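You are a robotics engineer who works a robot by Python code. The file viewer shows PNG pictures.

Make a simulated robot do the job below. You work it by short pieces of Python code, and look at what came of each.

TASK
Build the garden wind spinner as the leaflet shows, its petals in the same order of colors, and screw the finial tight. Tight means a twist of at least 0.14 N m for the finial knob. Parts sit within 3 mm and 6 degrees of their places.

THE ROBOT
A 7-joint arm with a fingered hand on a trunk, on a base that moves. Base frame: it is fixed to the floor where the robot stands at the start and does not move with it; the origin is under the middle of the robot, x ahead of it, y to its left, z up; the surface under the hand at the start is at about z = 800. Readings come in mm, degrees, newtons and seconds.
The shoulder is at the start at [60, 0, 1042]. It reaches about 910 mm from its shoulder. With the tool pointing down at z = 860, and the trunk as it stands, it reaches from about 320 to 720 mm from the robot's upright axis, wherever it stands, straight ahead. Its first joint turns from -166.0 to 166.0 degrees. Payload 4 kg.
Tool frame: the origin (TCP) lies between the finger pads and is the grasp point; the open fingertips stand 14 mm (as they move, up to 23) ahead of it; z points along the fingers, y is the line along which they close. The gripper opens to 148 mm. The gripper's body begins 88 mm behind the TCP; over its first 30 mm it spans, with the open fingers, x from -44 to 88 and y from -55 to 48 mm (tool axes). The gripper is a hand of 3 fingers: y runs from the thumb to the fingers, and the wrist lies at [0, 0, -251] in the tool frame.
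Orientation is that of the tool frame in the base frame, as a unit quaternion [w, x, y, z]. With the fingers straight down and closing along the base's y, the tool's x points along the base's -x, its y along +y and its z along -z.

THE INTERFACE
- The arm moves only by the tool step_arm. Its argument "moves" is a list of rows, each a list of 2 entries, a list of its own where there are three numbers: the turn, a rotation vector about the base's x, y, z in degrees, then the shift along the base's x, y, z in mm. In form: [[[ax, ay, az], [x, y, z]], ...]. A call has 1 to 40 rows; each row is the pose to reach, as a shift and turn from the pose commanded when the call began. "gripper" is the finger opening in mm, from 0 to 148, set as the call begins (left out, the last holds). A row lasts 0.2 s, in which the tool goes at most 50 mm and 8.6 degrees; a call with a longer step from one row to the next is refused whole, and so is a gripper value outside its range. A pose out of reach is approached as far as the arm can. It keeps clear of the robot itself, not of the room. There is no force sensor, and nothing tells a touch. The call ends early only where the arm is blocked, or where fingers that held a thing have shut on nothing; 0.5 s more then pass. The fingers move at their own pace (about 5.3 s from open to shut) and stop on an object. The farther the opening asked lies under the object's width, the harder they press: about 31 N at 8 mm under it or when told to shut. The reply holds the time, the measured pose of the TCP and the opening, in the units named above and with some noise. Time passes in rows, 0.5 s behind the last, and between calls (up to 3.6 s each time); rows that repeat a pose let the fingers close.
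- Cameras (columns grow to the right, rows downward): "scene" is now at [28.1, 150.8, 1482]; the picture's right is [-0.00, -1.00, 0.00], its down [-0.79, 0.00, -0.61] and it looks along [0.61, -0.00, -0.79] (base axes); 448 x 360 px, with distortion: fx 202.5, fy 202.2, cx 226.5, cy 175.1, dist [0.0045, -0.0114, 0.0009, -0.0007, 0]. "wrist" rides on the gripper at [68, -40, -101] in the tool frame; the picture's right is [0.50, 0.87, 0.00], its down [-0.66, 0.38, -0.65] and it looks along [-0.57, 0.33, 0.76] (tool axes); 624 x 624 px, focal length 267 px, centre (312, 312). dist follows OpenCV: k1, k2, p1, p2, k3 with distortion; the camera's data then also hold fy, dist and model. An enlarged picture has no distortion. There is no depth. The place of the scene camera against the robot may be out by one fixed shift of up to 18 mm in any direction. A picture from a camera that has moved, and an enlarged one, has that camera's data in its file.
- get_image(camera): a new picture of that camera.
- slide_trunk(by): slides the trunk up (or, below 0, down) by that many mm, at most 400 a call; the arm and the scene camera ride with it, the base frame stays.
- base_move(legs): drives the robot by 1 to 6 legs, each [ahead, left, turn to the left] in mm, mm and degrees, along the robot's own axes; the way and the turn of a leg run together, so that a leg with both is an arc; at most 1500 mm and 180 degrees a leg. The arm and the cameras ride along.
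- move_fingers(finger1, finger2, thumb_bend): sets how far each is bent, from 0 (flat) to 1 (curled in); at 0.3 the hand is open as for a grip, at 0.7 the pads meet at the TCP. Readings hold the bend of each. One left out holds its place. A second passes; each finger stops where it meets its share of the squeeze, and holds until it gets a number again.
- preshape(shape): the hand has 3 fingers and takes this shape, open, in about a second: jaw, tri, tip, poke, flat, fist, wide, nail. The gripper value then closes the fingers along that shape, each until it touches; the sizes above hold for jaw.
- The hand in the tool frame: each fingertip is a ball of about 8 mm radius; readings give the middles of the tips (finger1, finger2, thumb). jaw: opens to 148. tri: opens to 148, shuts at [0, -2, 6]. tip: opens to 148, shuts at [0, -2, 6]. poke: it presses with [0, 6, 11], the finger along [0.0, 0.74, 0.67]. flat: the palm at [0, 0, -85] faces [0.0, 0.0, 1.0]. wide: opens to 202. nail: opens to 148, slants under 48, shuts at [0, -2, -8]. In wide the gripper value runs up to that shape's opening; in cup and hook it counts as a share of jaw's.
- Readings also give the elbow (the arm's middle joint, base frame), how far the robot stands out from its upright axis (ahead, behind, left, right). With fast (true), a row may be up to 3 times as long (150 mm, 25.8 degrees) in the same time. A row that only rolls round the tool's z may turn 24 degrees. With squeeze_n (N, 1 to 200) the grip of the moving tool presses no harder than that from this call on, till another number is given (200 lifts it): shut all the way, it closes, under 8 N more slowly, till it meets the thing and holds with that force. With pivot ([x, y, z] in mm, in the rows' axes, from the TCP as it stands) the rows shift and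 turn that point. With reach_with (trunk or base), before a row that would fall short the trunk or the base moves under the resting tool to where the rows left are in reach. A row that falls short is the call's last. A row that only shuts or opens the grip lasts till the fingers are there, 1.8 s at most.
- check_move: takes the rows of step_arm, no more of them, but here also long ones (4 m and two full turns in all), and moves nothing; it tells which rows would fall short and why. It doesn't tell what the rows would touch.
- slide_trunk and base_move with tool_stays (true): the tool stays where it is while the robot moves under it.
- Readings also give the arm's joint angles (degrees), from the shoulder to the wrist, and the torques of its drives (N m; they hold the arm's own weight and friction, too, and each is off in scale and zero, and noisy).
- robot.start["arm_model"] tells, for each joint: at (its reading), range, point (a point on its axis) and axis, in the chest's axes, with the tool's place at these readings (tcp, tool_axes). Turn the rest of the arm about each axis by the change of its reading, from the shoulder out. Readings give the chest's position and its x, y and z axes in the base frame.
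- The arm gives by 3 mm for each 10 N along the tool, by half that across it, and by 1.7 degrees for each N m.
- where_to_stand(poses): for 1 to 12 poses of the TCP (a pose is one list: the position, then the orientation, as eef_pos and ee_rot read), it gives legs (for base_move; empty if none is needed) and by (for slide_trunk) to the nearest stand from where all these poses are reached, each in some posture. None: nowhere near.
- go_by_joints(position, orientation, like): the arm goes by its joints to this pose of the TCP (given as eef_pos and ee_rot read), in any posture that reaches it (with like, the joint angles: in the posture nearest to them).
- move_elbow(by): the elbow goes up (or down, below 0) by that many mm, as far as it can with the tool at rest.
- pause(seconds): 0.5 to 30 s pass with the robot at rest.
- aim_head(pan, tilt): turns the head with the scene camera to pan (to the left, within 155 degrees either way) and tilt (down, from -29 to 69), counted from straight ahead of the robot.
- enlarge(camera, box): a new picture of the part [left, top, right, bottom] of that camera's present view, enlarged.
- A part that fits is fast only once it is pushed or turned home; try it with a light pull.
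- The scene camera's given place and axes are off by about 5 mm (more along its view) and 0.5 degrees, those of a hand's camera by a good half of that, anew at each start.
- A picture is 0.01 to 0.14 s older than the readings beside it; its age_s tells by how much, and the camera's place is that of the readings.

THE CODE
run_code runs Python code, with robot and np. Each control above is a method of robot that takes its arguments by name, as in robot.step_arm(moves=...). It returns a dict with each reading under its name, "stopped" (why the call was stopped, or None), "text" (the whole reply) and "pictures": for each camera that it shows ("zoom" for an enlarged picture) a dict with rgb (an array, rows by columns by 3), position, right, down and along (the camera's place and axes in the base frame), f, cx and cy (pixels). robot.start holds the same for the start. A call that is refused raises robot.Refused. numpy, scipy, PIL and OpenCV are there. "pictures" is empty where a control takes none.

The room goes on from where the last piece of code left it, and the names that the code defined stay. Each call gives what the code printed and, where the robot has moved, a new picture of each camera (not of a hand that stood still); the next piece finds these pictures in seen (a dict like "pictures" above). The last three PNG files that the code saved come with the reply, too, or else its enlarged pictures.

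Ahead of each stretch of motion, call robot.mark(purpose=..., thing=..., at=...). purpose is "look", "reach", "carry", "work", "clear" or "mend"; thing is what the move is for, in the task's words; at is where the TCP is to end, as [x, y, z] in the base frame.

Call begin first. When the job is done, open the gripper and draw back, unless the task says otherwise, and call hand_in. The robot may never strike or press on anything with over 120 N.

Request:
begin()

```text
The code runs in /workdir/runs/start0.
t: 0.0
eef_pos: [361.4, 183.9, 1063.9]
ee_rot: [0.0, 0.0, 1.0, 0.0]
opening: 148.1
shape: jaw
bend: [0.3, 0.3, 0.3]
fingertips: [[71.0, 41.2, 6.1], [-70.1, 41.3, 5.8], [-0.2, -82.5, 6.3]]
joint angles: [-61.8, -0.4, -30.2, 108.0, -0.2, 72.3, -58.4]
joint torques: [-0.36, -5.9, -1.03, -6.31, 0.07, -0.08, -0.16]
elbow: [88.7, 18.5, 1381.4]
trunk travel left (down, up): [-477.0, 113.0]
robot x, y, heading: [-4.2, -1.4, 0.3]
stands out: [445.0, 285.0, 329.0, 261.0]
chest position: [0.3, -0.8, 1042.7]
chest axes: [[1.0, 0.0, 0.0], [0.0, 1.0, -0.0001], [0.0, 0.0001, 1.0]]
head pan, tilt: [-0.2, 52.3]
at 0 s; pictures: scene, wrist
```

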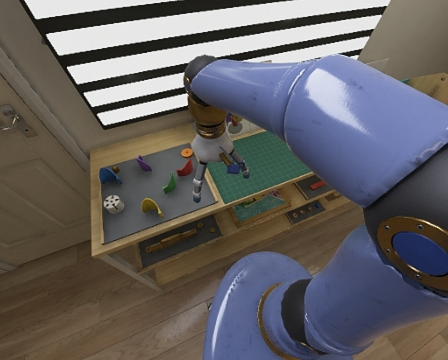

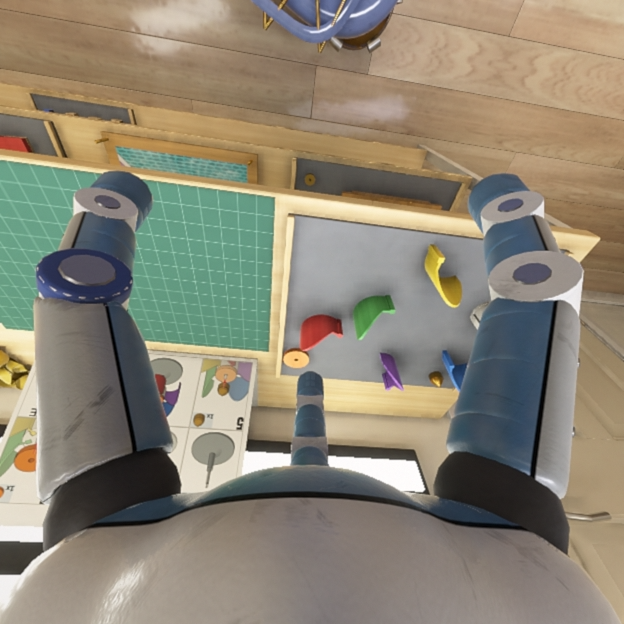

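```python
from PIL import Image
import json
print({k:v for k,v in robot.start.items() if k not in ('pictures','text')})
for k,p in robot.start['pictures'].items():
    print(k,{a:b for a,b in p.items() if a!='rgb'})
r=robot.enlarge(camera='scene',box=[90,130,220,250])
z1=r['pictures']['zoom']; print(z1['rgb'].shape,{a:b for a,b in z1.items() if a!='rgb'})
r=robot.enlarge(camera='wrist',box=[270,200,500,430])
z2=r['pictures']['zoom']
r=robot.enlarge(camera='wrist',box=[0,300,270,540])
z3=r['pictures']['zoom']
```

```text
{'stopped': None, 't': 0.0, 'eef_pos': [361.4, 183.9, 1063.9], 'ee_rot': [0.0, 0.0, 1.0, 0.0], 'opening': 148.1, 'shape': 'jaw', 'bend': [0.3, 0.3, 0.3], 'fingertips': [[71.0, 41.2, 6.1], [-70.1, 41.3, 5.8], [-0.2, -82.5, 6.3]], 'joint angles': [-61.8, -0.4, -30.2, 108.0, -0.2, 72.3, -58.4], 'joint torques': [-0.36, -5.9, -1.03, -6.31, 0.07, -0.08, -0.16], 'elbow': [88.7, 18.5, 1381.4], 'trunk travel left (down, up)': [-477.0, 113.0], 'robot x, y, heading': [-4.2, -1.4, 0.3], 'stands out': [445.0, 285.0, 329.0, 261.0], 'chest position': [0.3, -0.8, 1042.7], 'chest axes': [[1.0, 0.0, 0.0], [0.0, 1.0, -0.0001], [0.0, 0.0001, 1.0]], 'head pan, tilt': [-0.2, 52.3], 'arm_model': {'at': [-61.78, -0.36, -30.25, 108.03, -0.18, 72.3, -58.41], 'range': [[-164.0, 164.0], [-84.0, 118.0], [-147.0, 147.0], [2.0, 147.0], [-164.0, 164.0], [-115.0, 115.0], [-172.0, 172.0]], 'point': [[60.0, -0.1, -161.7], [60.0, -0.1, 0.2], [59.7, -0.7, 101.2], [90.1, 17.1, 337.0], [183.6, 74.4, 340.3], [362.0, 184.2, 273.4], [362.0, 184.2, 203.4]], 'axis': [[0.0, 0.0001, -1.0], [-0.8811, 0.4729, 0.0], [-0.003, -0.0057, 1.0], [-0.523, 0.8523, 0.0033], [0.8114, 0.499, -0.3042], [-0.5238, 0.8518, 0.0002], [-0.0002, 0.0001, -1.0]], 'slides': [False, False, False, False, False, False, False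], 'tcp': [362.0, 184.2, 22.7], 'tool_axes': [[-1.0, 0.0, 0.0002], [0.0, 1.0, 0.0001], [-0.0002, 0.0001, -1.0]]}}
scene {'position': array([  28.1,  150.8, 1482. ]), 'right': array([-3.3e-03, -1.0e+00,  1.0e-04]), 'down': array([-0.7908,  0.0026, -0.6121]), 'along': array([ 0.6121, -0.0021, -0.7908]), 'f': 202.5, 'cx': 226.5, 'cy': 175.1, 'fy': 202.2, 'dist': array([ 0.0045, -0.0114,  0.0009, -0.0007,  0.    ]), 'model': 'radial', 'age_s': 0.03}
wrist {'position': array([ 294.3,  144.9, 1165.2]), 'right': array([-5.001e-01,  8.659e-01, -4.000e-04]), 'down': array([0.6559, 0.379 , 0.6529]), 'along': array([ 0.5655,  0.3263, -0.7574]), 'f': 267.2, 'cx': 312.0, 'cy': 312.0, 'age_s': 0.037}
(358, 448, 3) {'position': array([  28.1,  150.8, 1482. ]), 'right': array([-3.3e-03, -1.0e+00,  1.0e-04]), 'down': array([-0.7908,  0.0026, -0.6121]), 'along': array([ 0.6121, -0.0021, -0.7908]), 'f': 603.7, 'cx': 436.9, 'cy': 134.9, 'age_s': 0.03}
at 0 s; pictures: 002_zoom.png, 003_zoom.png, 004_zoom.png
```

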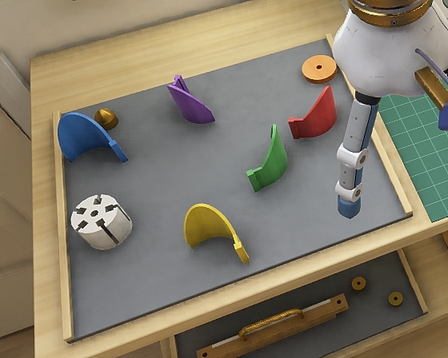

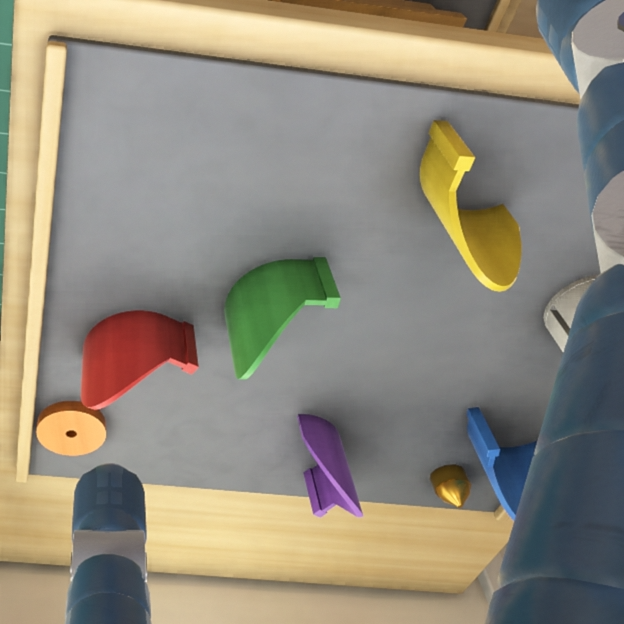

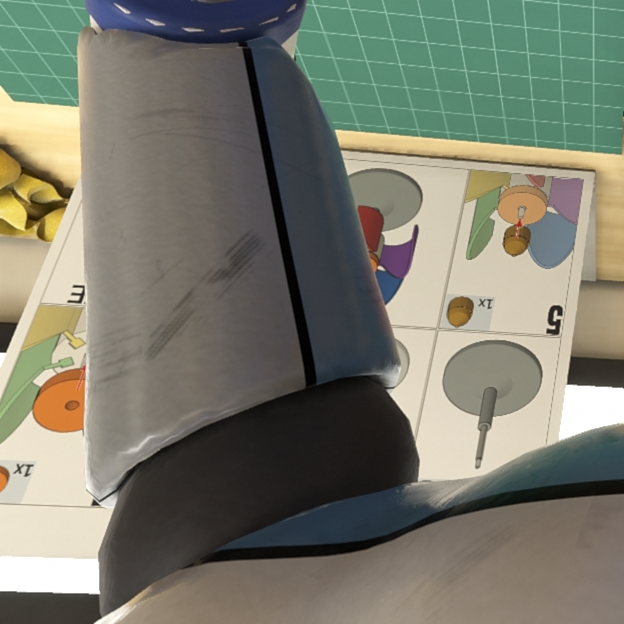

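```python
r=robot.enlarge(camera='scene',box=[190,90,330,220])
r=robot.enlarge(camera='scene',box=[320,30,448,160])
r=robot.enlarge(camera='wrist',box=[0,100,300,400])
```

```text
at 0 s; pictures: 005_zoom.png, 006_zoom.png, 007_zoom.png
```

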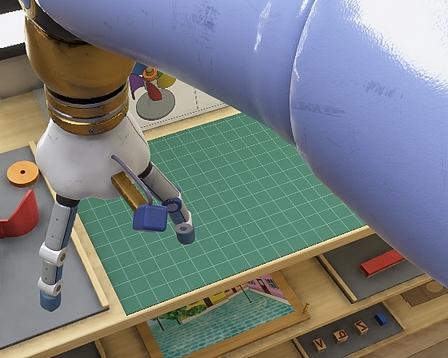

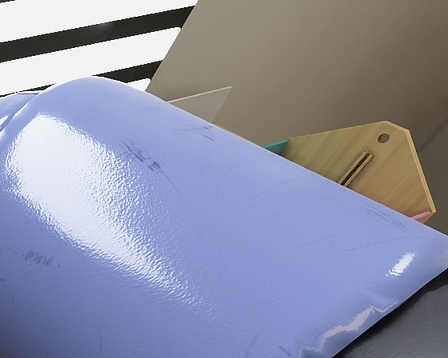

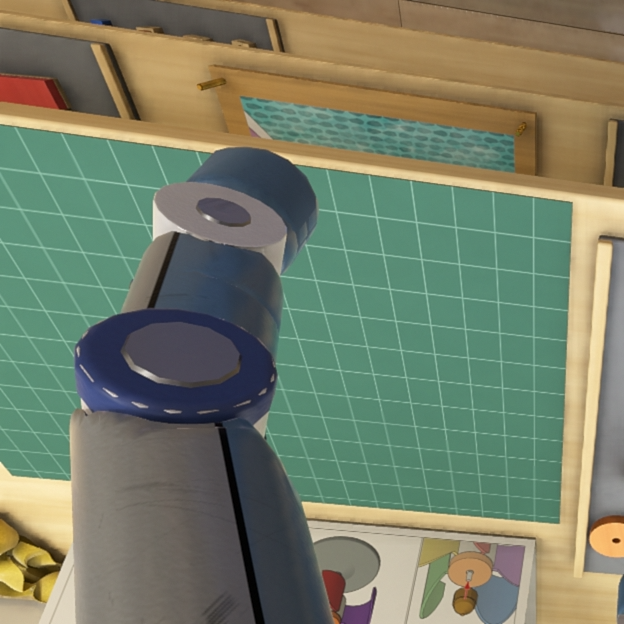

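```python
import cv2
from scipy.spatial.transform import Rotation as Rot
np.set_printoptions(precision=2,suppress=True,linewidth=150)
def ray(p,u,v):
    if 'dist' in p and p.get('dist') is not None:
        K=np.array([[p['f'],0,p['cx']],[0,p.get('fy',p['f']),p['cy']],[0,0,1.]])
        x,y=cv2.undistortPoints(np.array([[[u,v]]],float),K,np.array(p['dist'],float))[0,0]
    else:
        x=(u-p['cx'])/p['f']; y=(v-p['cy'])/p.get('fy',p['f'])
    d=np.array(p['right'])*x+np.array(p['down'])*y+np.array(p['along'])
    return np.array(p['position'],float),d/np.linalg.norm(d)
def hit(p,u,v,z):
    o,d=ray(p,u,v); return o+d*(z-o[2])/d[2]
def proj(p,P):
    P=np.atleast_2d(np.array(P,float))-np.array(p['position'])
    c=np.stack([P@np.array(p['right']),P@np.array(p['down']),P@np.array(p['along'])],1)
    if 'dist' in p and p.get('dist') is not None:
        K=np.array([[p['f'],0,p['cx']],[0,p.get('fy',p['f']),p['cy']],[0,0,1.]])
        return cv2.projectPoints(c,np.zeros(3),np.zeros(3),K,np.array(p['dist'],float))[0][:,0]
    return np.stack([p['cx']+p['f']*c[:,0]/c[:,2],p['cy']+p['f']*c[:,1]/c[:,2]],1)
def tri(obs):
    A=np.zeros((3,3));b=np.zeros(3);rs=[]
    for p,u,v in obs:
        o,d=ray(p,u,v);M=np.eye(3)-np.outer(d,d);A+=M;b+=M@o;rs.append((o,M))
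    X=np.linalg.solve(A,b)
    return X,[float(np.linalg.norm(M@(X-o))) for o,M in rs]
S0=robot.start['pictures']['scene'];W0=robot.start['pictures']['wrist']
print('orange',tri([(z1,319,68),(z2,71,433)]))
print('tray corner',tri([(z1,411,214),(z2,50,42)]))
print('finial',tri([(z1,106,109),(z2,458,505)]))
for n,(u,v) in dict(hub=(101,225),yellow=(215,240),green=(268,180),red=(312,130),purple=(195,115),blue=(90,150),finial=(106,120),orange=(319,70),trayFL=(70,340),trayFR=(411,214),trayBL=(56,113),trayBR=(328,36)).items():
    print(n,hit(z1,u,v,805))
for n,(u,v) in dict(tFL=(92,257),tF=(310,174),matFL=(226,205),matBL=(207,160),matBR=(270,131),tBL=(90,152)).items():
    print(n,hit(S0,u,v,800))
for n,(u,v) in dict(tFL=(599,238),tF=(0,152),matFL=(274,197),matBL=(269,351),leafL=(257,361),matBR=(3,328),tBL=(442,417)).items():
    print(n,hit(W0,u,v,800))
```

```text
orange (array([663.14, 324.23, 829.88]), [2.5738697031168054, 2.5738697031166806])
tray corner (array([435.94, 185.91, 785.28]), [2.336814539453743, 2.3368145394538584])
finial (array([569.76, 604.7 , 848.37]), [3.6585121159599487, 3.6585121159599936])
hub [408.66 576.46 805.  ]
yellow [386.92 426.85 805.  ]
green [476.39 375.67 805.  ]
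red [561.53 327.21 805.  ]
purple [589.87 500.88 805.  ]
blue [527.11 631.65 805.  ]
finial [580.9  627.26 805.  ]
orange [679.65 330.94 805.  ]
trayFL [262.24 561.91 805.  ]
trayFR [423.44 182.78 805.  ]
trayBL [594.31 704.57 805.  ]
trayBR [755.79 325.17 805.  ]
tFL [221.51 585.97 800.  ]
tF [ 560.96 -208.37  800.  ]
matFL [411.35 151.37 800.  ]
matBL [642.72 236.83 800.  ]
matBR [841.71 -75.05 800.  ]
tBL [695.21 785.87 800.  ]
tFL [234.65 592.88 800.  ]
tF [ 535.04 -145.16  800.  ]
matFL [418.92 158.98 800.  ]
matBL [703.45 278.54 800.  ]
leafL [746.07 269.52 800.  ]
matBR [ 896.2  -186.99  800.  ]
tBL [717.01 798.37 800.  ]
at 0 s; pictures: none, as the robot has not moved
```

```python
state=dict(robot.start)
def q2R(q): return Rot.from_quat([q[1],q[2],q[3],q[0]])
def R2q(R):
    q=R.as_quat(); return [q[3],q[0],q[1],q[2]]
cmd={'p':np.array(robot.start['eef_pos'],float),'R':q2R(robot.start['ee_rot'])}
def brief(r):
    print({k:r.get(k) for k in ('stopped','t','eef_pos','ee_rot','opening','bend','fingertips','joint angles','joint torques','elbow','robot x, y, heading','chest position')})
def mkrows(wps,step=40,ang=7.5,ease=True):
    # wps: list of (pos,Rot[,step]) absolute; returns rows relative to the commanded pose
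    rows=[];p0=cmd['p'];R0=cmd['R'];pp=p0;RR=R0
    for w in wps:
        p=np.array(w[0],float);R=w[1] if w[1] is not None else RR
        st=w[2] if len(w)>2 else step
        rv=(R*RR.inv()).as_rotvec()
        n=max(1,int(np.ceil(max(np.linalg.norm(p-pp)/st,np.degrees(np.linalg.norm(rv))/ang)-1e-6)))
        for i in range(1,n+1):
            s=i/n
            Ri=Rot.from_rotvec(rv*s)*RR
            rows.append([np.degrees((Ri*R0.inv()).as_rotvec()).tolist(),(pp+(p-pp)*s-p0).tolist()])
        pp=p;RR=R
    return rows,pp,RR
hist=[]
def go(wps,step=40,ang=7.5,quiet=False,**kw):
    global state
    rows,p,R=mkrows(wps,step,ang)
    assert len(rows)<=40,len(rows)
    r=robot.step_arm(moves=rows,**kw)
    state=r;hist.append(r)
    if r['stopped']:
        print('STOPPED',r['stopped']);print(r['text'])
        cmd['p']=np.array(r['eef_pos'],float);cmd['R']=q2R(r['ee_rot'])
    else:
        cmd['p']=p;cmd['R']=R
    if not quiet: brief(r)
    return r
RD=q2R([0,0,1,0])
def down(yaw): return Rot.from_euler('z',yaw,degrees=True)*RD
robot.mark(purpose='look',thing='leaflet',at=[400,-60,1100])
r=go([([400,-60,1100],down(-25))],step=45)
print(r['text'])
```

```text
{'stopped': None, 't': 1.7, 'eef_pos': [400.9, -62.4, 1099.2], 'ee_rot': [-0.002, 0.216, 0.976, 0.001], 'opening': 148.1, 'bend': [0.3, 0.3, 0.3], 'fingertips': [[71.0, 41.2, 6.1], [-70.1, 41.3, 5.8], [-0.2, -82.5, 6.3]], 'joint angles': [-40.8, -3.5, -49.1, 103.9, -2.5, 78.6, -72.7], 'joint torques': [-0.46, -4.08, -0.64, -6.29, 0.04, -0.01, -0.23], 'elbow': [79.7, -18.4, 1377.8], 'robot x, y, heading': [-4.2, -1.4, 0.3], 'chest position': [0.4, -0.7, 1042.7]}
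t: 1.7
eef_pos: [400.9, -62.4, 1099.2]
ee_rot: [-0.002, 0.216, 0.976, 0.001]
opening: 148.1
shape: jaw
bend: [0.3, 0.3, 0.3]
fingertips: [[71.0, 41.2, 6.1], [-70.1, 41.3, 5.8], [-0.2, -82.5, 6.3]]
joint angles: [-40.8, -3.5, -49.1, 103.9, -2.5, 78.6, -72.7]
joint torques: [-0.46, -4.08, -0.64, -6.29, 0.04, -0.01, -0.23]
elbow: [79.7, -18.4, 1377.8]
joints allow a turn about the tool's z of: [240.0, -150.0]
trunk travel left (down, up): [-477.0, 113.0]
robot x, y, heading: [-4.2, -1.4, 0.3]
stands out: [492.0, 285.0, 329.0, 261.0]
chest position: [0.4, -0.7, 1042.7]
chest axes: [[1.0, 0.0, -0.0001], [0.0, 1.0, -0.0002], [0.0001, 0.0002, 1.0]]
head pan, tilt: [-0.2, 52.3]
at 2 s; pictures: scene, wrist
```

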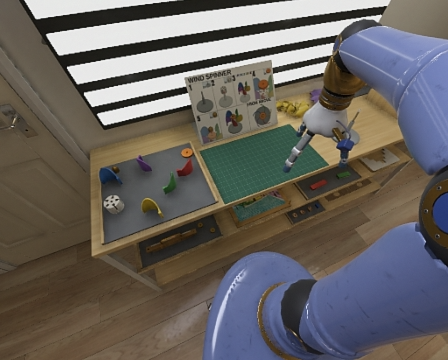

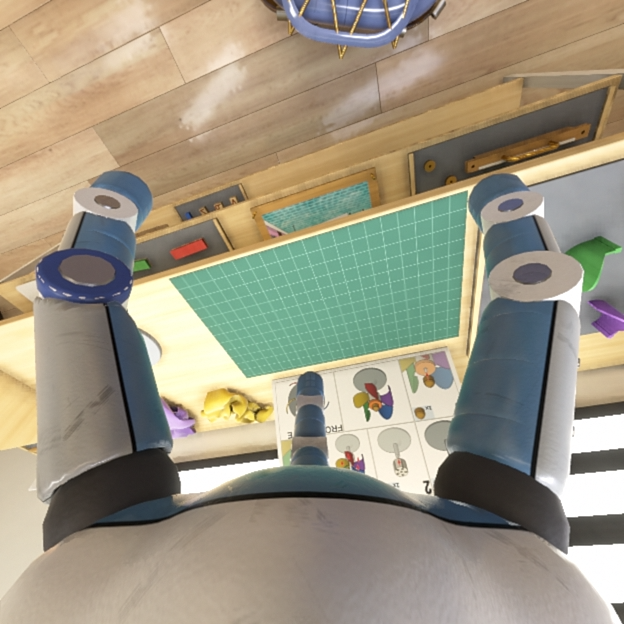

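```python
S1=seen['scene'];W1=seen['wrist']
def zoom(cam,box):
    return robot.enlarge(camera=cam,box=[float(b) for b in box])['pictures']['zoom']
def save(p,name,scale=1,rot=0):
    im=Image.fromarray(np.asarray(p['rgb'] if isinstance(p,dict) else p).astype(np.uint8))
    if rot: im=im.rotate(rot,expand=True,resample=Image.BICUBIC)
    if scale!=1: im=im.resize((int(im.width*scale),int(im.height*scale)),Image.LANCZOS)
    im.save(name)
a=zoom('scene',[178,55,293,150]);save(a,'a.png',2.5)
b=zoom('wrist',[265,335,465,515]);save(b,'b.png',1.7,180)
c=zoom('wrist',[100,300,200,400]);save(c,'c.png',1,180)
```

```text
at 2 s; pictures: a.png, b.png, c.png
```

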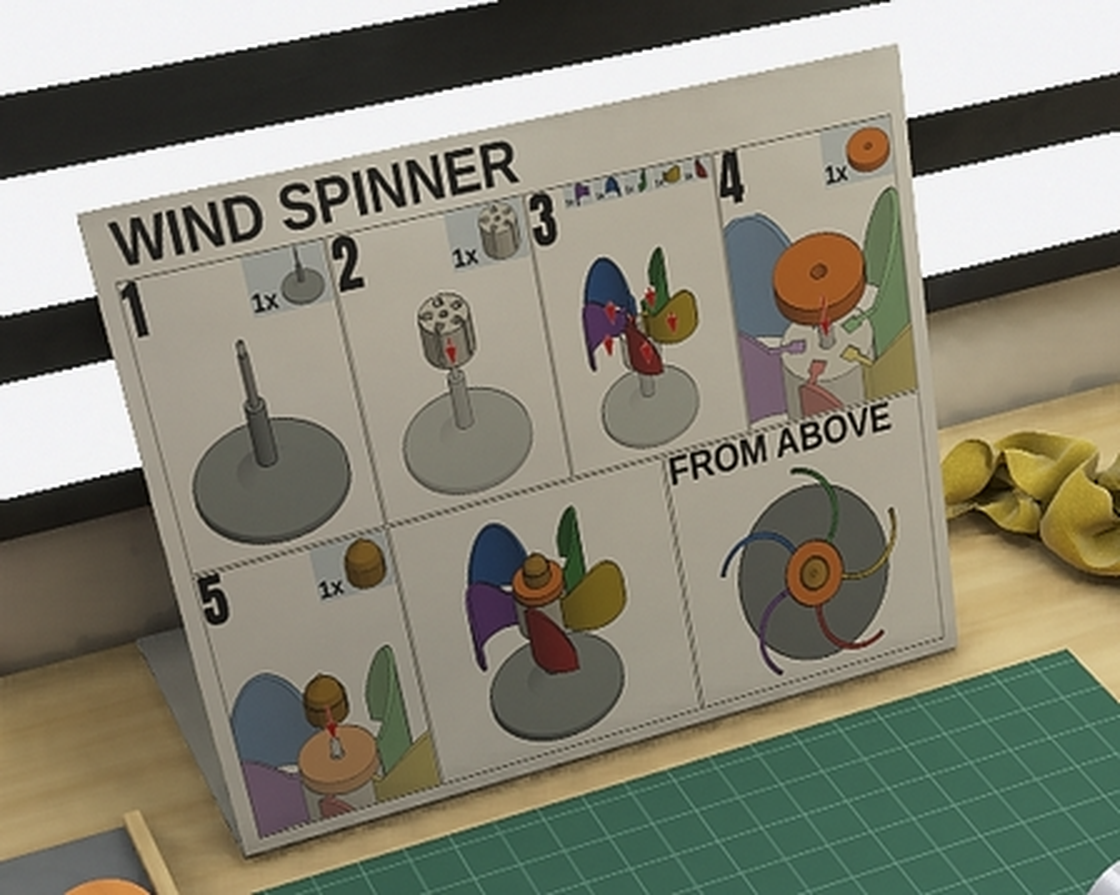

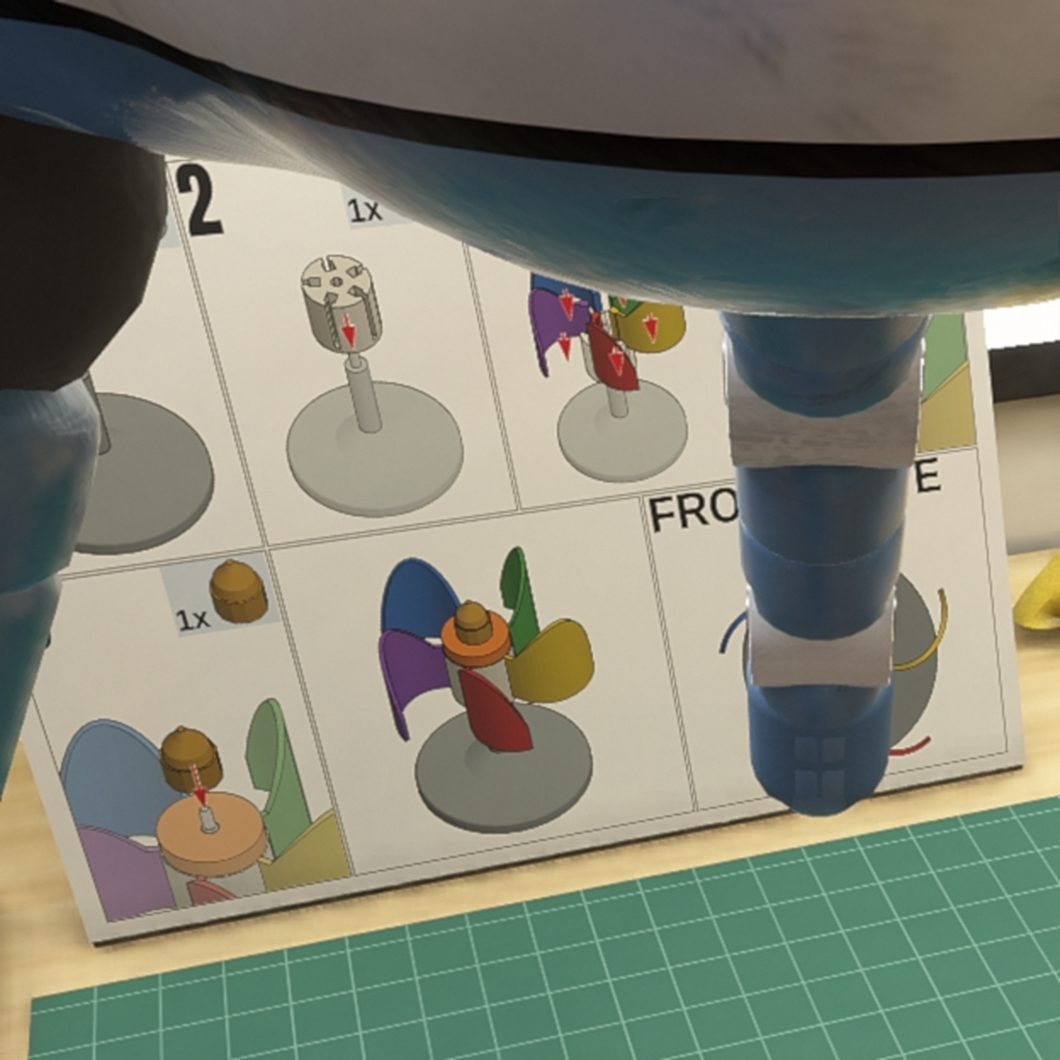

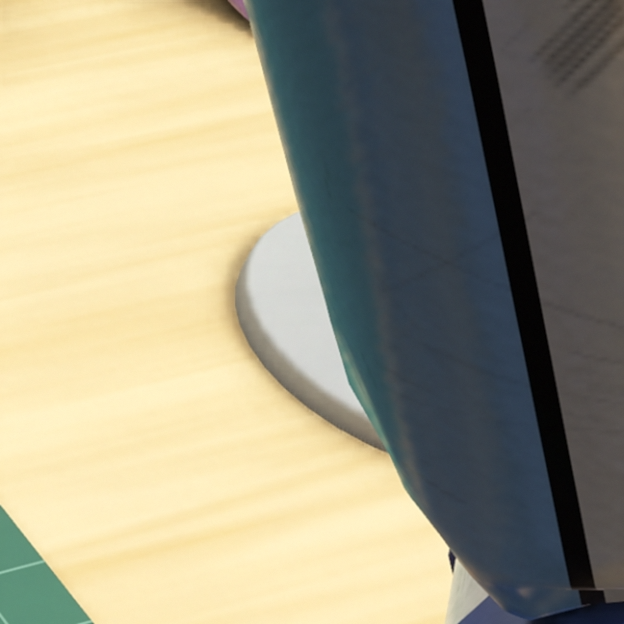

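```python
La=zoom('scene',[243,98,283,130]);save(La,'a.png',2)
Lb=zoom('scene',[228,66,278,106]);save(Lb,'b.png',2)
Lc=zoom('scene',[185,76,235,116]);save(Lc,'c.png',2)
```

```text
at 2 s; pictures: a.png, b.png, c.png
```

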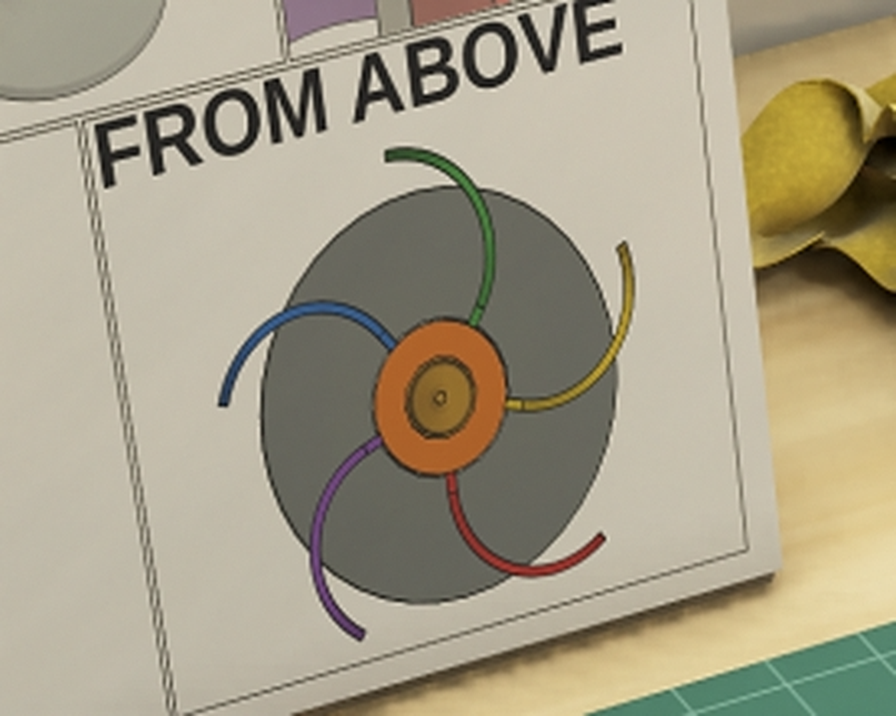

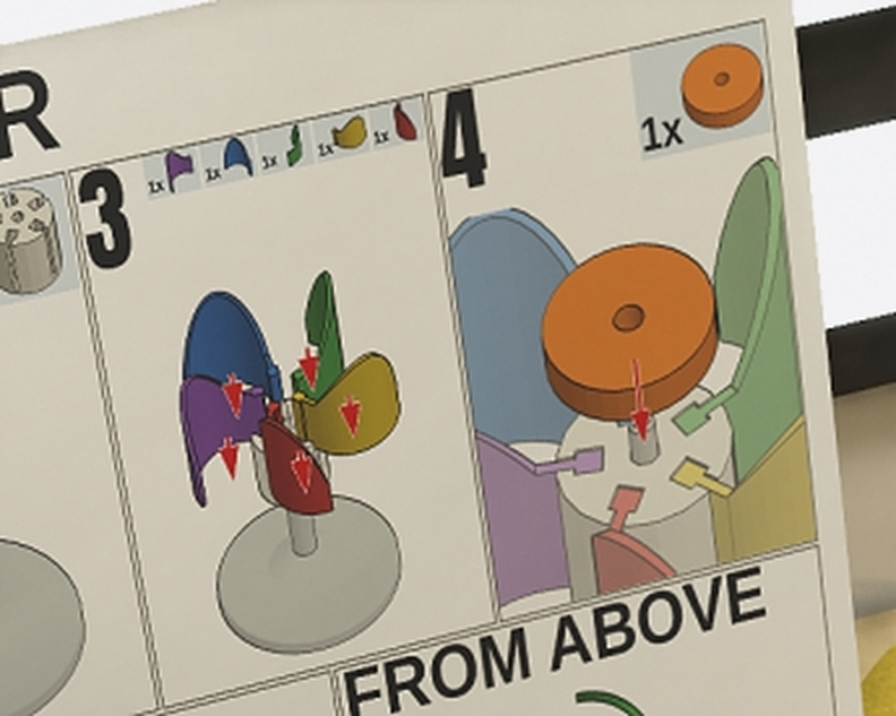

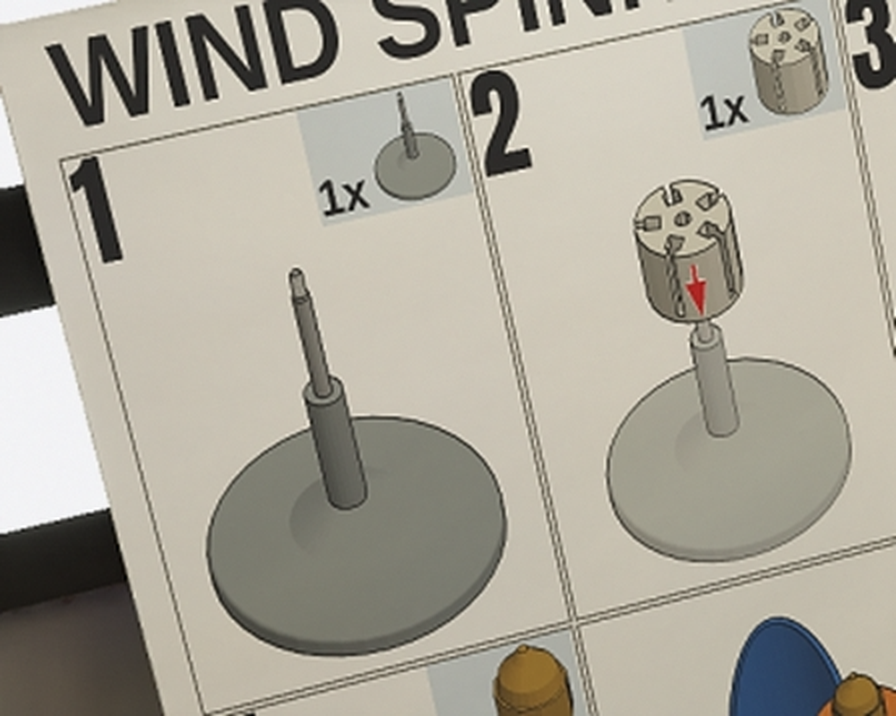

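```python
Ta=zoom('scene',[98,178,168,234]);save(Ta,'a.png',2.2)
Tb=zoom('scene',[92,143,162,199]);save(Tb,'b.png',2.2)
Tc=zoom('scene',[140,142,210,198]);save(Tc,'c.png',2.2)
```

```text
at 2 s; pictures: a.png, b.png, c.png
```

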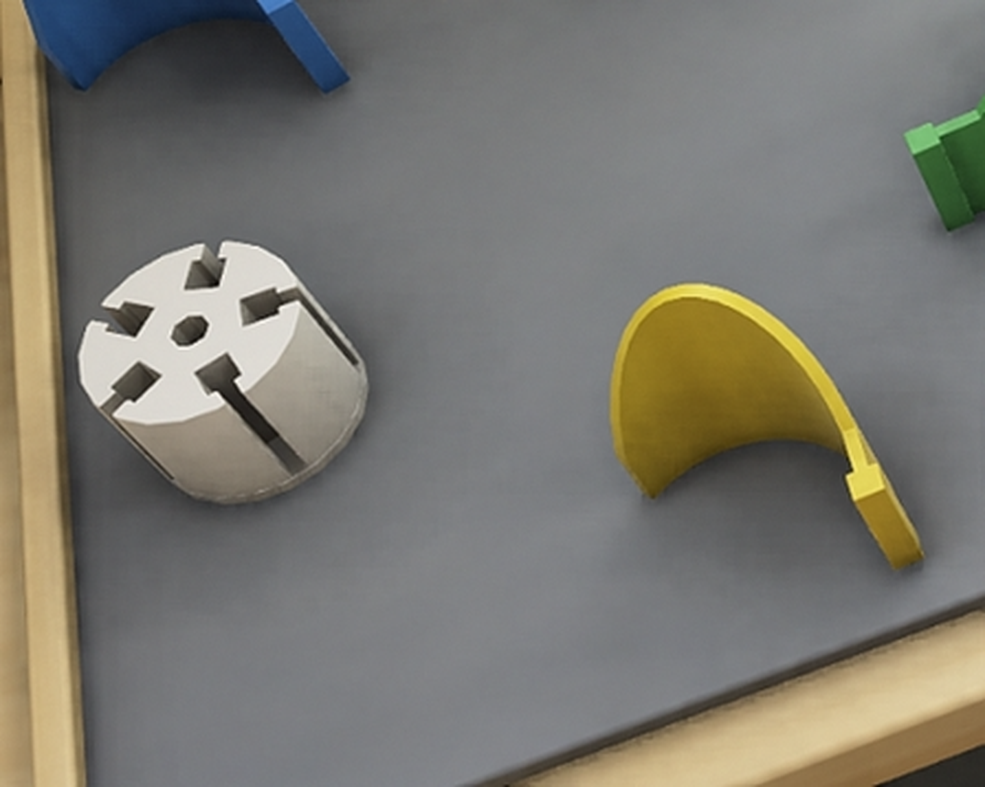

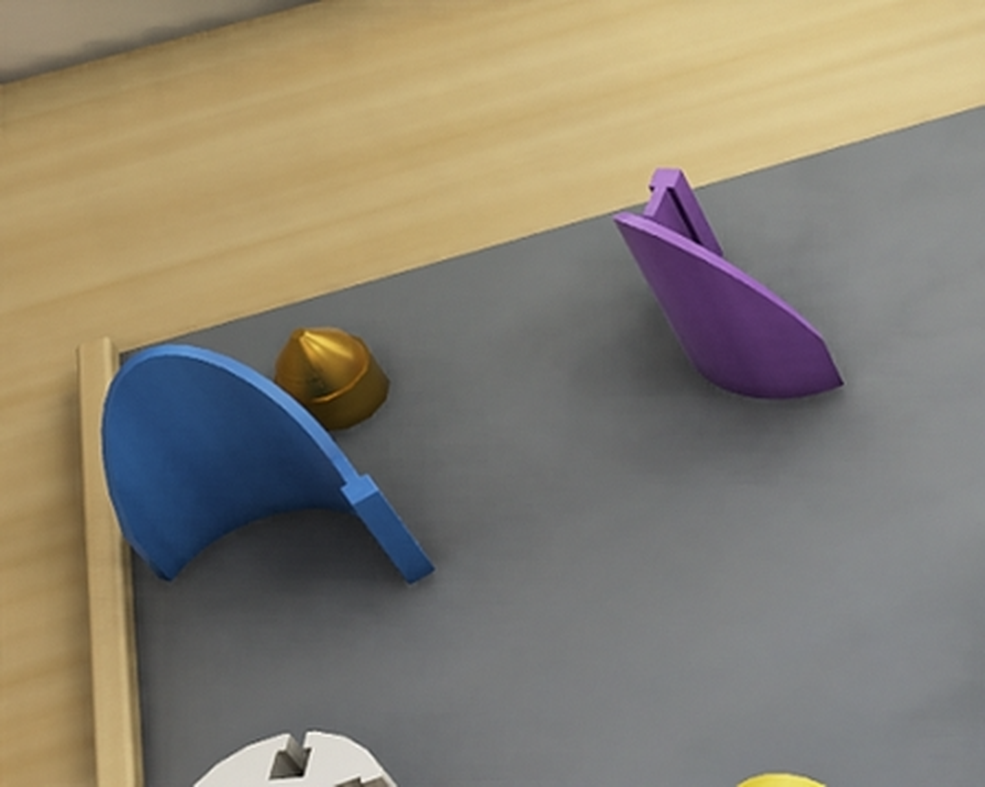

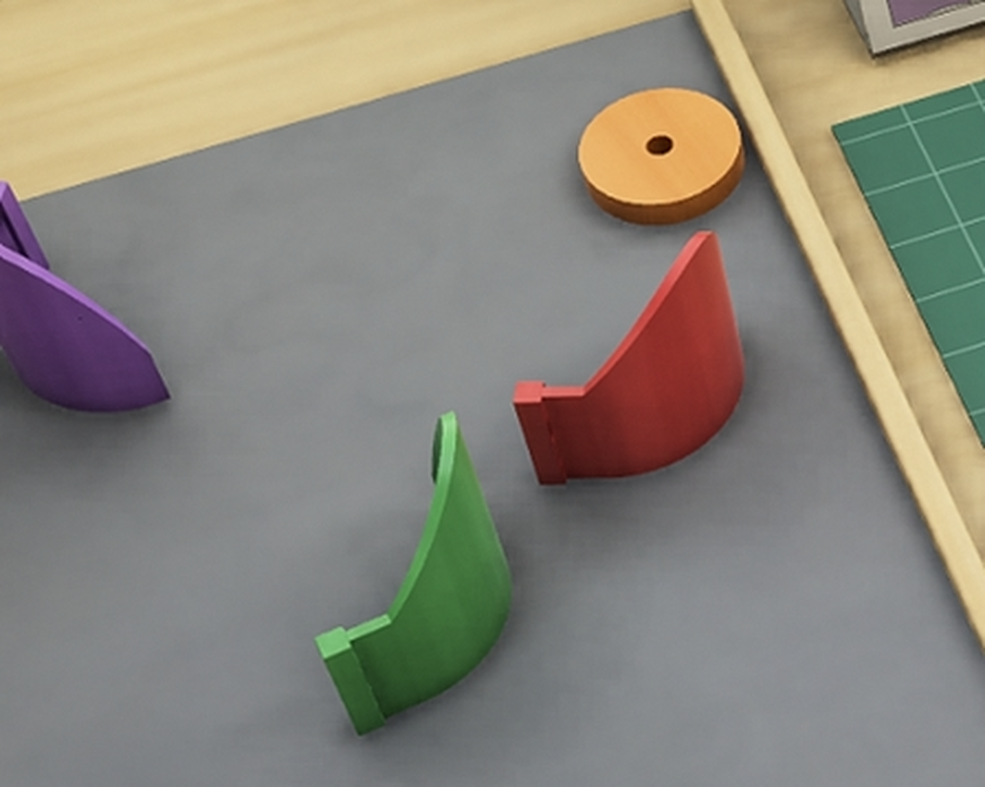

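```python
for (u,v) in [(297,213),(250,245),(236,295),(260,360),(320,415),(385,452)]:
    print(hit(c,623-u,623-v,805))
Wm=zoom('wrist',[160,130,480,450]);save(Wm,'a.png',1.6)
Sm=zoom('scene',[195,110,335,222]);save(Sm,'b.png',2.2)
Sr=zoom('scene',[300,70,420,166]);save(Sr,'c.png',2.2)
for i in range(3):
    r=robot.get_image(camera='wrist');print({k:v for k,v in r.items() if k not in('pictures','text')}, r['pictures']['wrist']['position'], r['pictures']['wrist']['along'].tolist())
print({k:(v.tolist() if hasattr(v,'tolist') else v) for k,v in Wm.items() if k!='rgb'})
```

```text
[ 862.9 -399.1  805. ]
[ 841.94 -376.07  805.  ]
[ 812.56 -363.12  805.  ]
[ 778.09 -361.95  805.  ]
[ 751.99 -374.31  805.  ]
[ 735.99 -390.28  805.  ]
{'stopped': None, 'taken': ''} [ 323.5  -68.7 1202.5] [0.6493, 0.0598, -0.7581]
{'stopped': None, 'taken': ''} [ 323.5  -68.7 1202.5] [0.6493, 0.0598, -0.7581]
{'stopped': None, 'taken': ''} [ 323.5  -68.7 1202.5] [0.6493, 0.0598, -0.7581]
{'position': [323.5, -68.7, 1202.5], 'right': [-0.0878, 0.9961, 0.0034], 'down': [0.7554, 0.0644, 0.6521], 'along': [0.6493, 0.0598, -0.7581], 'f': 521.0, 'cx': 296.4, 'cy': 354.9, 'age_s': 0.031}
at 2 s; pictures: a.png, b.png, c.png
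```

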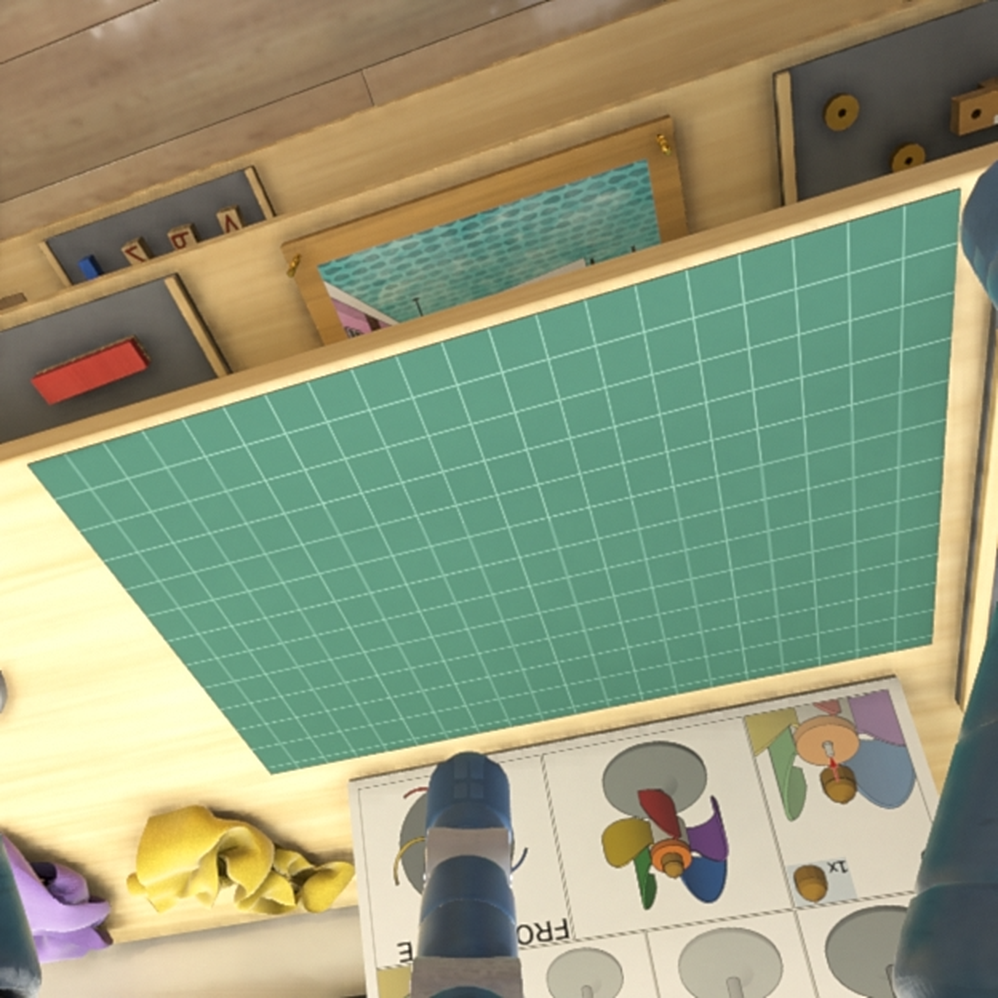

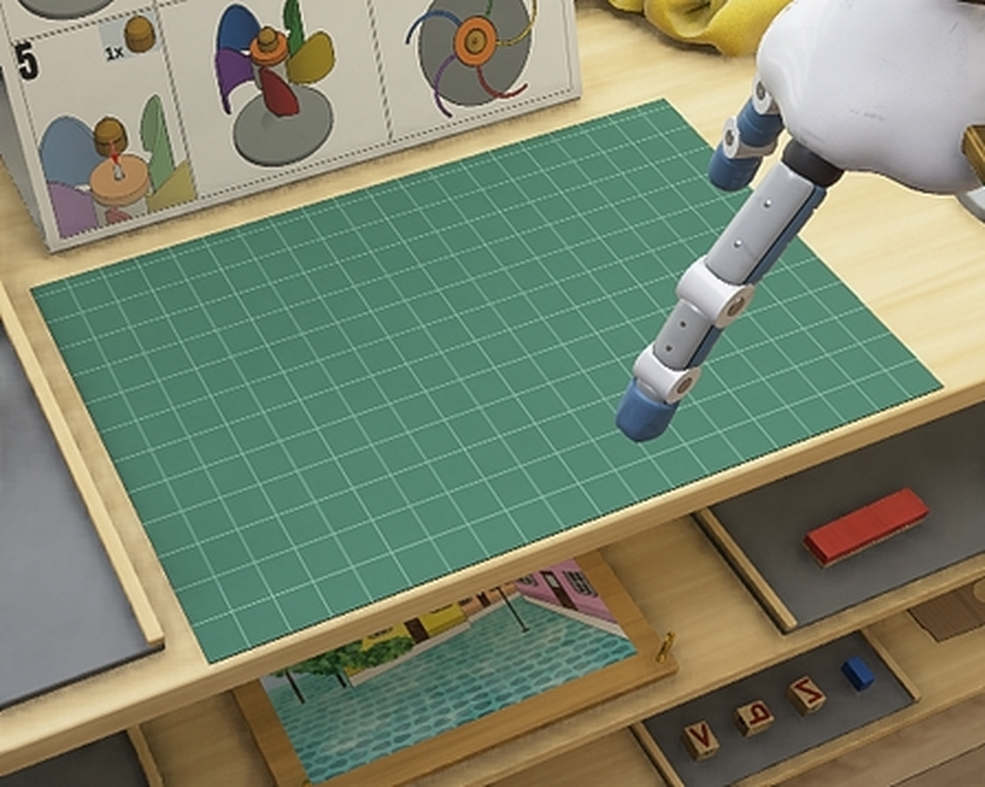

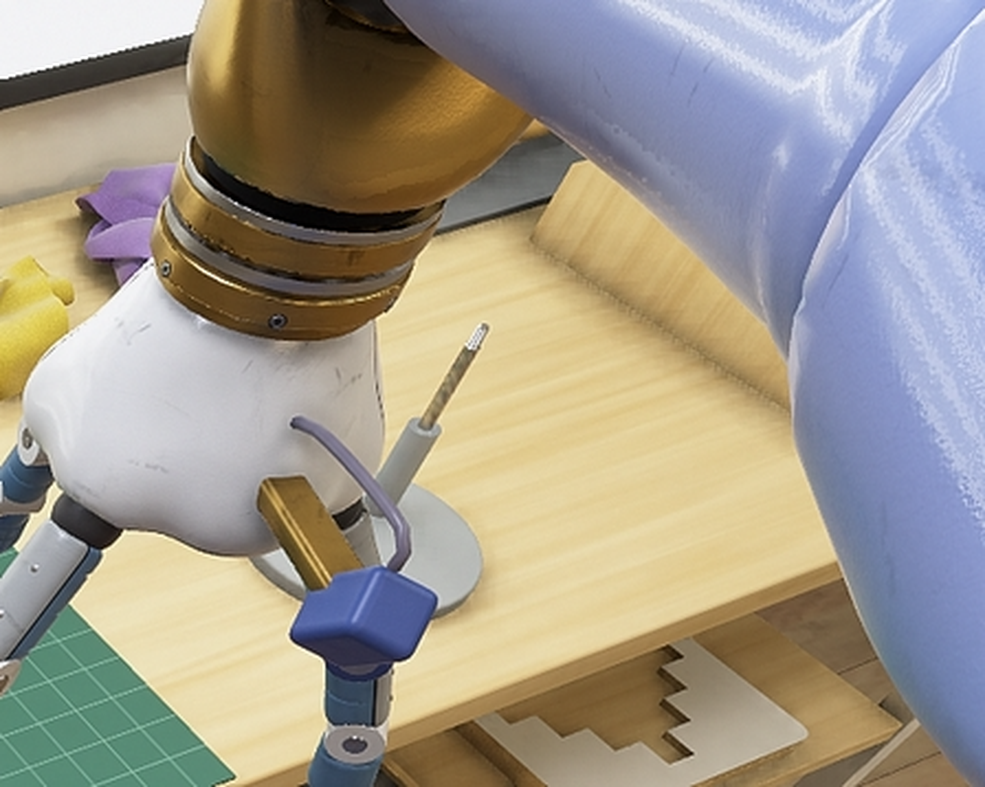

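```python
cw=np.array([[960,190],[28,465],[271,774],[932,645]])/1.6   # FL, FR, BR, BL
cs=np.array([[210,664],[944,387],[665,97],[30,289]])/2.2
for a_,b_ in zip(cw,cs): print(hit(Wm,*a_,800),hit(Sm,*b_,800),tri([(Wm,*a_),(Sm,*b_)]))
print(tri([(Wm,*cw[0]),(W0,274.5,197.3)]),tri([(Wm,*cw[3]),(W0,269,351.5)]))
H=cv2.getPerspectiveTransform(np.float32([[0,600],[900,600],[900,0],[0,0]]),np.float32(cw-0.5))
w=cv2.warpPerspective(Wm['rgb'],H,(900,600),flags=cv2.WARP_INVERSE_MAP|cv2.INTER_CUBIC);save(w,'a.png')
from scipy.signal import find_peaks
g=w[...,0].astype(float)
print(find_peaks(g.mean(0),prominence=5)[0],find_peaks(g.mean(1),prominence=5)[0])
```

```text
[421.38 165.16 800.  ] [414.26 155.75 800.  ] (array([415.42, 157.85, 806.77]), [4.846047926882357, 4.846047926882489])
[ 612.36 -299.26  800.  ] [ 611.71 -307.43  800.  ] (array([ 593.86, -288.96,  823.09]), [3.50394624233647, 3.503946242336529])
[ 901.01 -181.26  800.  ] [ 900.41 -187.28  800.  ] (array([ 870.53, -175.55,  822.29]), [0.9113989666004663, 0.9113989666006104])
[711.62 285.72 800.  ] [699.74 276.52 800.  ] (array([697.6 , 275.64, 808.32]), [4.3162424530421974, 4.316242453042278])
(array([417.7 , 159.66, 808.5 ]), [1.5942943857555074, 1.5942943857555925]) (array([702.46, 278.36, 805.7 ]), [2.7035795653555237, 2.7035795653555366])
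[ 43  88 133 178 223 268 313 358 403 448 494 539 584 629 674 720 765 811 856] [ 17  65 114 162 211 260 308 357 405 454 502 551]
at 2 s; pictures: a.png
```

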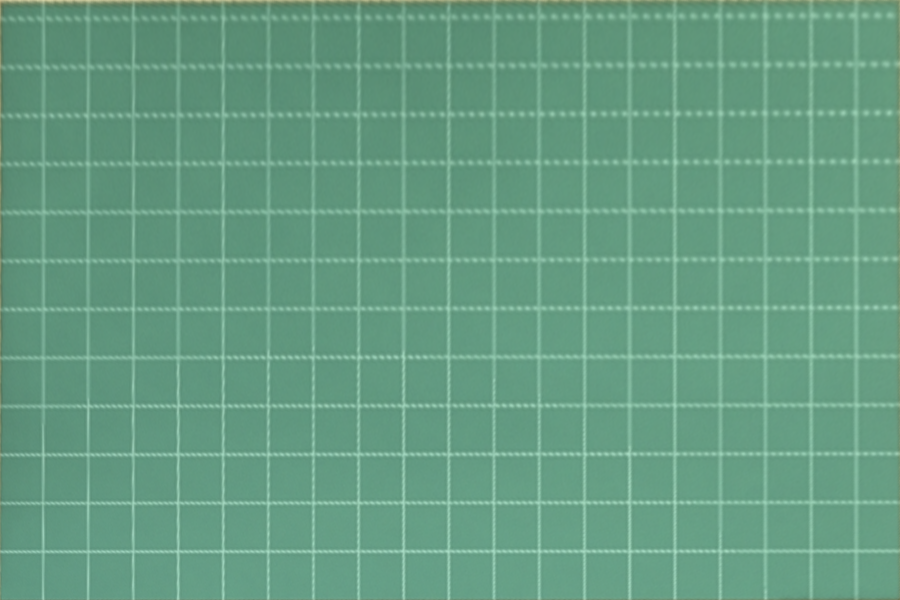

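```python
from scipy.optimize import least_squares
from scipy.ndimage import map_coordinates, gaussian_filter1d, gaussian_filter
def camT(p):
    R=np.stack([p['right'],p['down'],p['along']],1);U,_,V=np.linalg.svd(R);T=np.eye(4);T[:3,:3]=U@V;T[:3,3]=p['position'];return T
def withT(p,T):
    q=dict(p);q['right'],q['down'],q['along']=T[:3,0].copy(),T[:3,1].copy(),T[:3,2].copy();q['position']=T[:3,3].copy();return q
def v2T(v):
    T=np.eye(4);T[:3,:3]=Rot.from_rotvec(np.radians(v[3:6])).as_matrix();T[:3,3]=v[:3];return T
def T2v(T): return np.r_[T[:3,3],np.degrees(Rot.from_matrix(T[:3,:3]).as_rotvec())]
inv=np.linalg.inv
def app(T,P): return np.asarray(P,float)@T[:3,:3].T+T[:3,3]
def samp(p,P,ch=None):
    uv=proj(p,P.reshape(-1,3))-0.5
    im=p['rgb']
    out=np.stack([map_coordinates(im[...,k].astype(np.float32),[uv[:,1],uv[:,0]],order=1,cval=0) for k in range(3)],-1)
    return out.reshape(P.shape[:-1]+(3,))
def gridpts(pm,win=9.):
    # pm: picture with its pose in the mat frame
    res=0.25;xs=np.arange(0,500,res);ys=np.arange(0,310,res)
    X,Y=np.meshgrid(xs,ys);P=np.stack([X,Y,0*X],-1)
    im=samp(pm,P)
    front=((P-pm['position'])@pm['along'])>20
    green=(im[...,1]>im[...,0]*1.12+3)&(im[...,1]>im[...,2]*1.04)&(im[...,2]>im[...,0]*1.02)&front&(im[...,1]>50)
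    L=np.log(im[...,0]+10)
    n=int(win/res);out=[]
    for i in range(1,20):
        for j in range(1,12):
            cx=int(i*25/res);cy=int(j*25/res)
            if green[cy-n:cy+n+1,cx-n:cx+n+1].mean()<0.985: continue
            w=L[cy-n:cy+n+1,cx-n:cx+n+1];o=[]
            for ax in (0,1):
                pr=w.mean(ax);pr=gaussian_filter1d(pr,2)-gaussian_filter1d(pr,10);k=int(np.argmax(pr))
                if k<4 or k>len(pr)-5 or pr[k]<0.02: break
                o.append((k+0.5*(pr[k-1]-pr[k+1])/(pr[k-1]-2*pr[k]+pr[k+1])-n)*res)
            if len(o)==2:
                uv=proj(pm,[i*25+o[0],j*25+o[1],0])[0];out.append([i*25,j*25,0,*uv])
    return np.array(out)
def gridpose(p,Tm,verbose=True):
    # Tm: guess of camera pose in mat frame
    for it in range(3):
        G=gridpts(withT(p,Tm),win=[11,8,8][it])
        if len(G)<6: return None,G
        f=lambda v:(proj(withT(p,Tm@v2T(v)),G[:,:3])-G[:,3:]).ravel()
        s=least_squares(f,np.zeros(6),loss='soft_l1',f_scale=0.3);Tm=Tm@v2T(s.x)
    if verbose: print('grid n',len(G),'rms px',round(float(np.sqrt(np.mean(s.fun**2))),3))
    return Tm,G
def pnp4(p,uv):
    K=np.array([[p['f'],0,p['cx']],[0,p['f'],p['cy']],[0,0,1.]])
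    ok,rv,tv=cv2.solvePnP(np.array([[0,0,0],[500,0,0],[500,309,0],[0,309,0.]]),np.array(uv,float),K,None,flags=cv2.SOLVEPNP_IPPE)
    T=np.eye(4);T[:3,:3]=cv2.Rodrigues(rv)[0];T[:3,3]=tv.ravel();return inv(T)
Tw1,G1=gridpose(Wm,pnp4(Wm,cw));M1=camT(Wm)@inv(Tw1);print(T2v(M1))
Tw1b,G1b=gridpose(W1,Tw1);print(T2v(camT(W1)@inv(Tw1b)))
Ts1,Gs=gridpose(Sm,pnp4(Sm,cs));Ms=camT(Sm)@inv(Ts1);print(T2v(Ms))
Tw0,G0=gridpose(W0,inv(M1)@camT(W0));M0=camT(W0)@inv(Tw0);print(T2v(M0))
for M in (M1,Ms,M0): print(app(M,[[0,0,0],[500,0,0],[500,300,0],[0,300,0]]).tolist(), M[:3,2]*1000)
def toolT(r):
    T=np.eye(4);T[:3,:3]=q2R(r['ee_rot']).as_matrix();T[:3,3]=r['eef_pos'];return T
print(T2v(inv(toolT(robot.start))@camT(W0)),T2v(inv(toolT(state))@camT(W1)),T2v(inv(toolT(state))@camT(state['pictures']['wrist'])) if state['pictures'] else None)
```

```text
grid n 209 rms px 0.062
[420.12 164.1  803.89   0.27  -0.04 -67.57]
grid n 203 rms px 0.144
[420.04 164.06 804.06   0.24  -0.03 -67.57]
grid n 185 rms px 0.049
[413.44 156.75 801.67  -0.35  -0.31 -67.16]
grid n 107 rms px 0.366
[418.53 161.26 801.12   0.2    0.09 -67.49]
[[420.1154999972088, 164.09842124560873, 803.8854697331819], [610.8765261923527, -298.08048076919226, 802.9402621533463], [888.1829522491823, -183.62673614107075, 804.1594455640014], [697.4219260540385, 278.55216587373025, 805.104653143837]] [ -3.04  -3.3  999.99]
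[[413.4363076785268, 156.74615953456265, 801.6706794191042], [607.5334509662997, -304.0272733464624, 805.4313334262388], [884.006523403473, -187.57003984533037, 804.8372101963736], [689.9093801157002, 273.20339303569466, 801.076556189239]] [ -1.09   7.7  999.97]
[[418.53291882279365, 161.25947777327582, 801.1159361051687], [609.9647846694785, -300.64034435179815, 799.5683381980672], [887.1061880756395, -185.78246392443606, 800.1249545805712], [695.6743222289547, 276.1173582006379, 801.6725524876726]] [ -0.53  -3.57 999.99]
[  67.1   -39.   -101.3   -36.9   -21.32   57.34] [  67.96  -38.26 -103.05  -37.02  -21.36   57.35] None
at 2 s; pictures: none, as the robot has not moved
```

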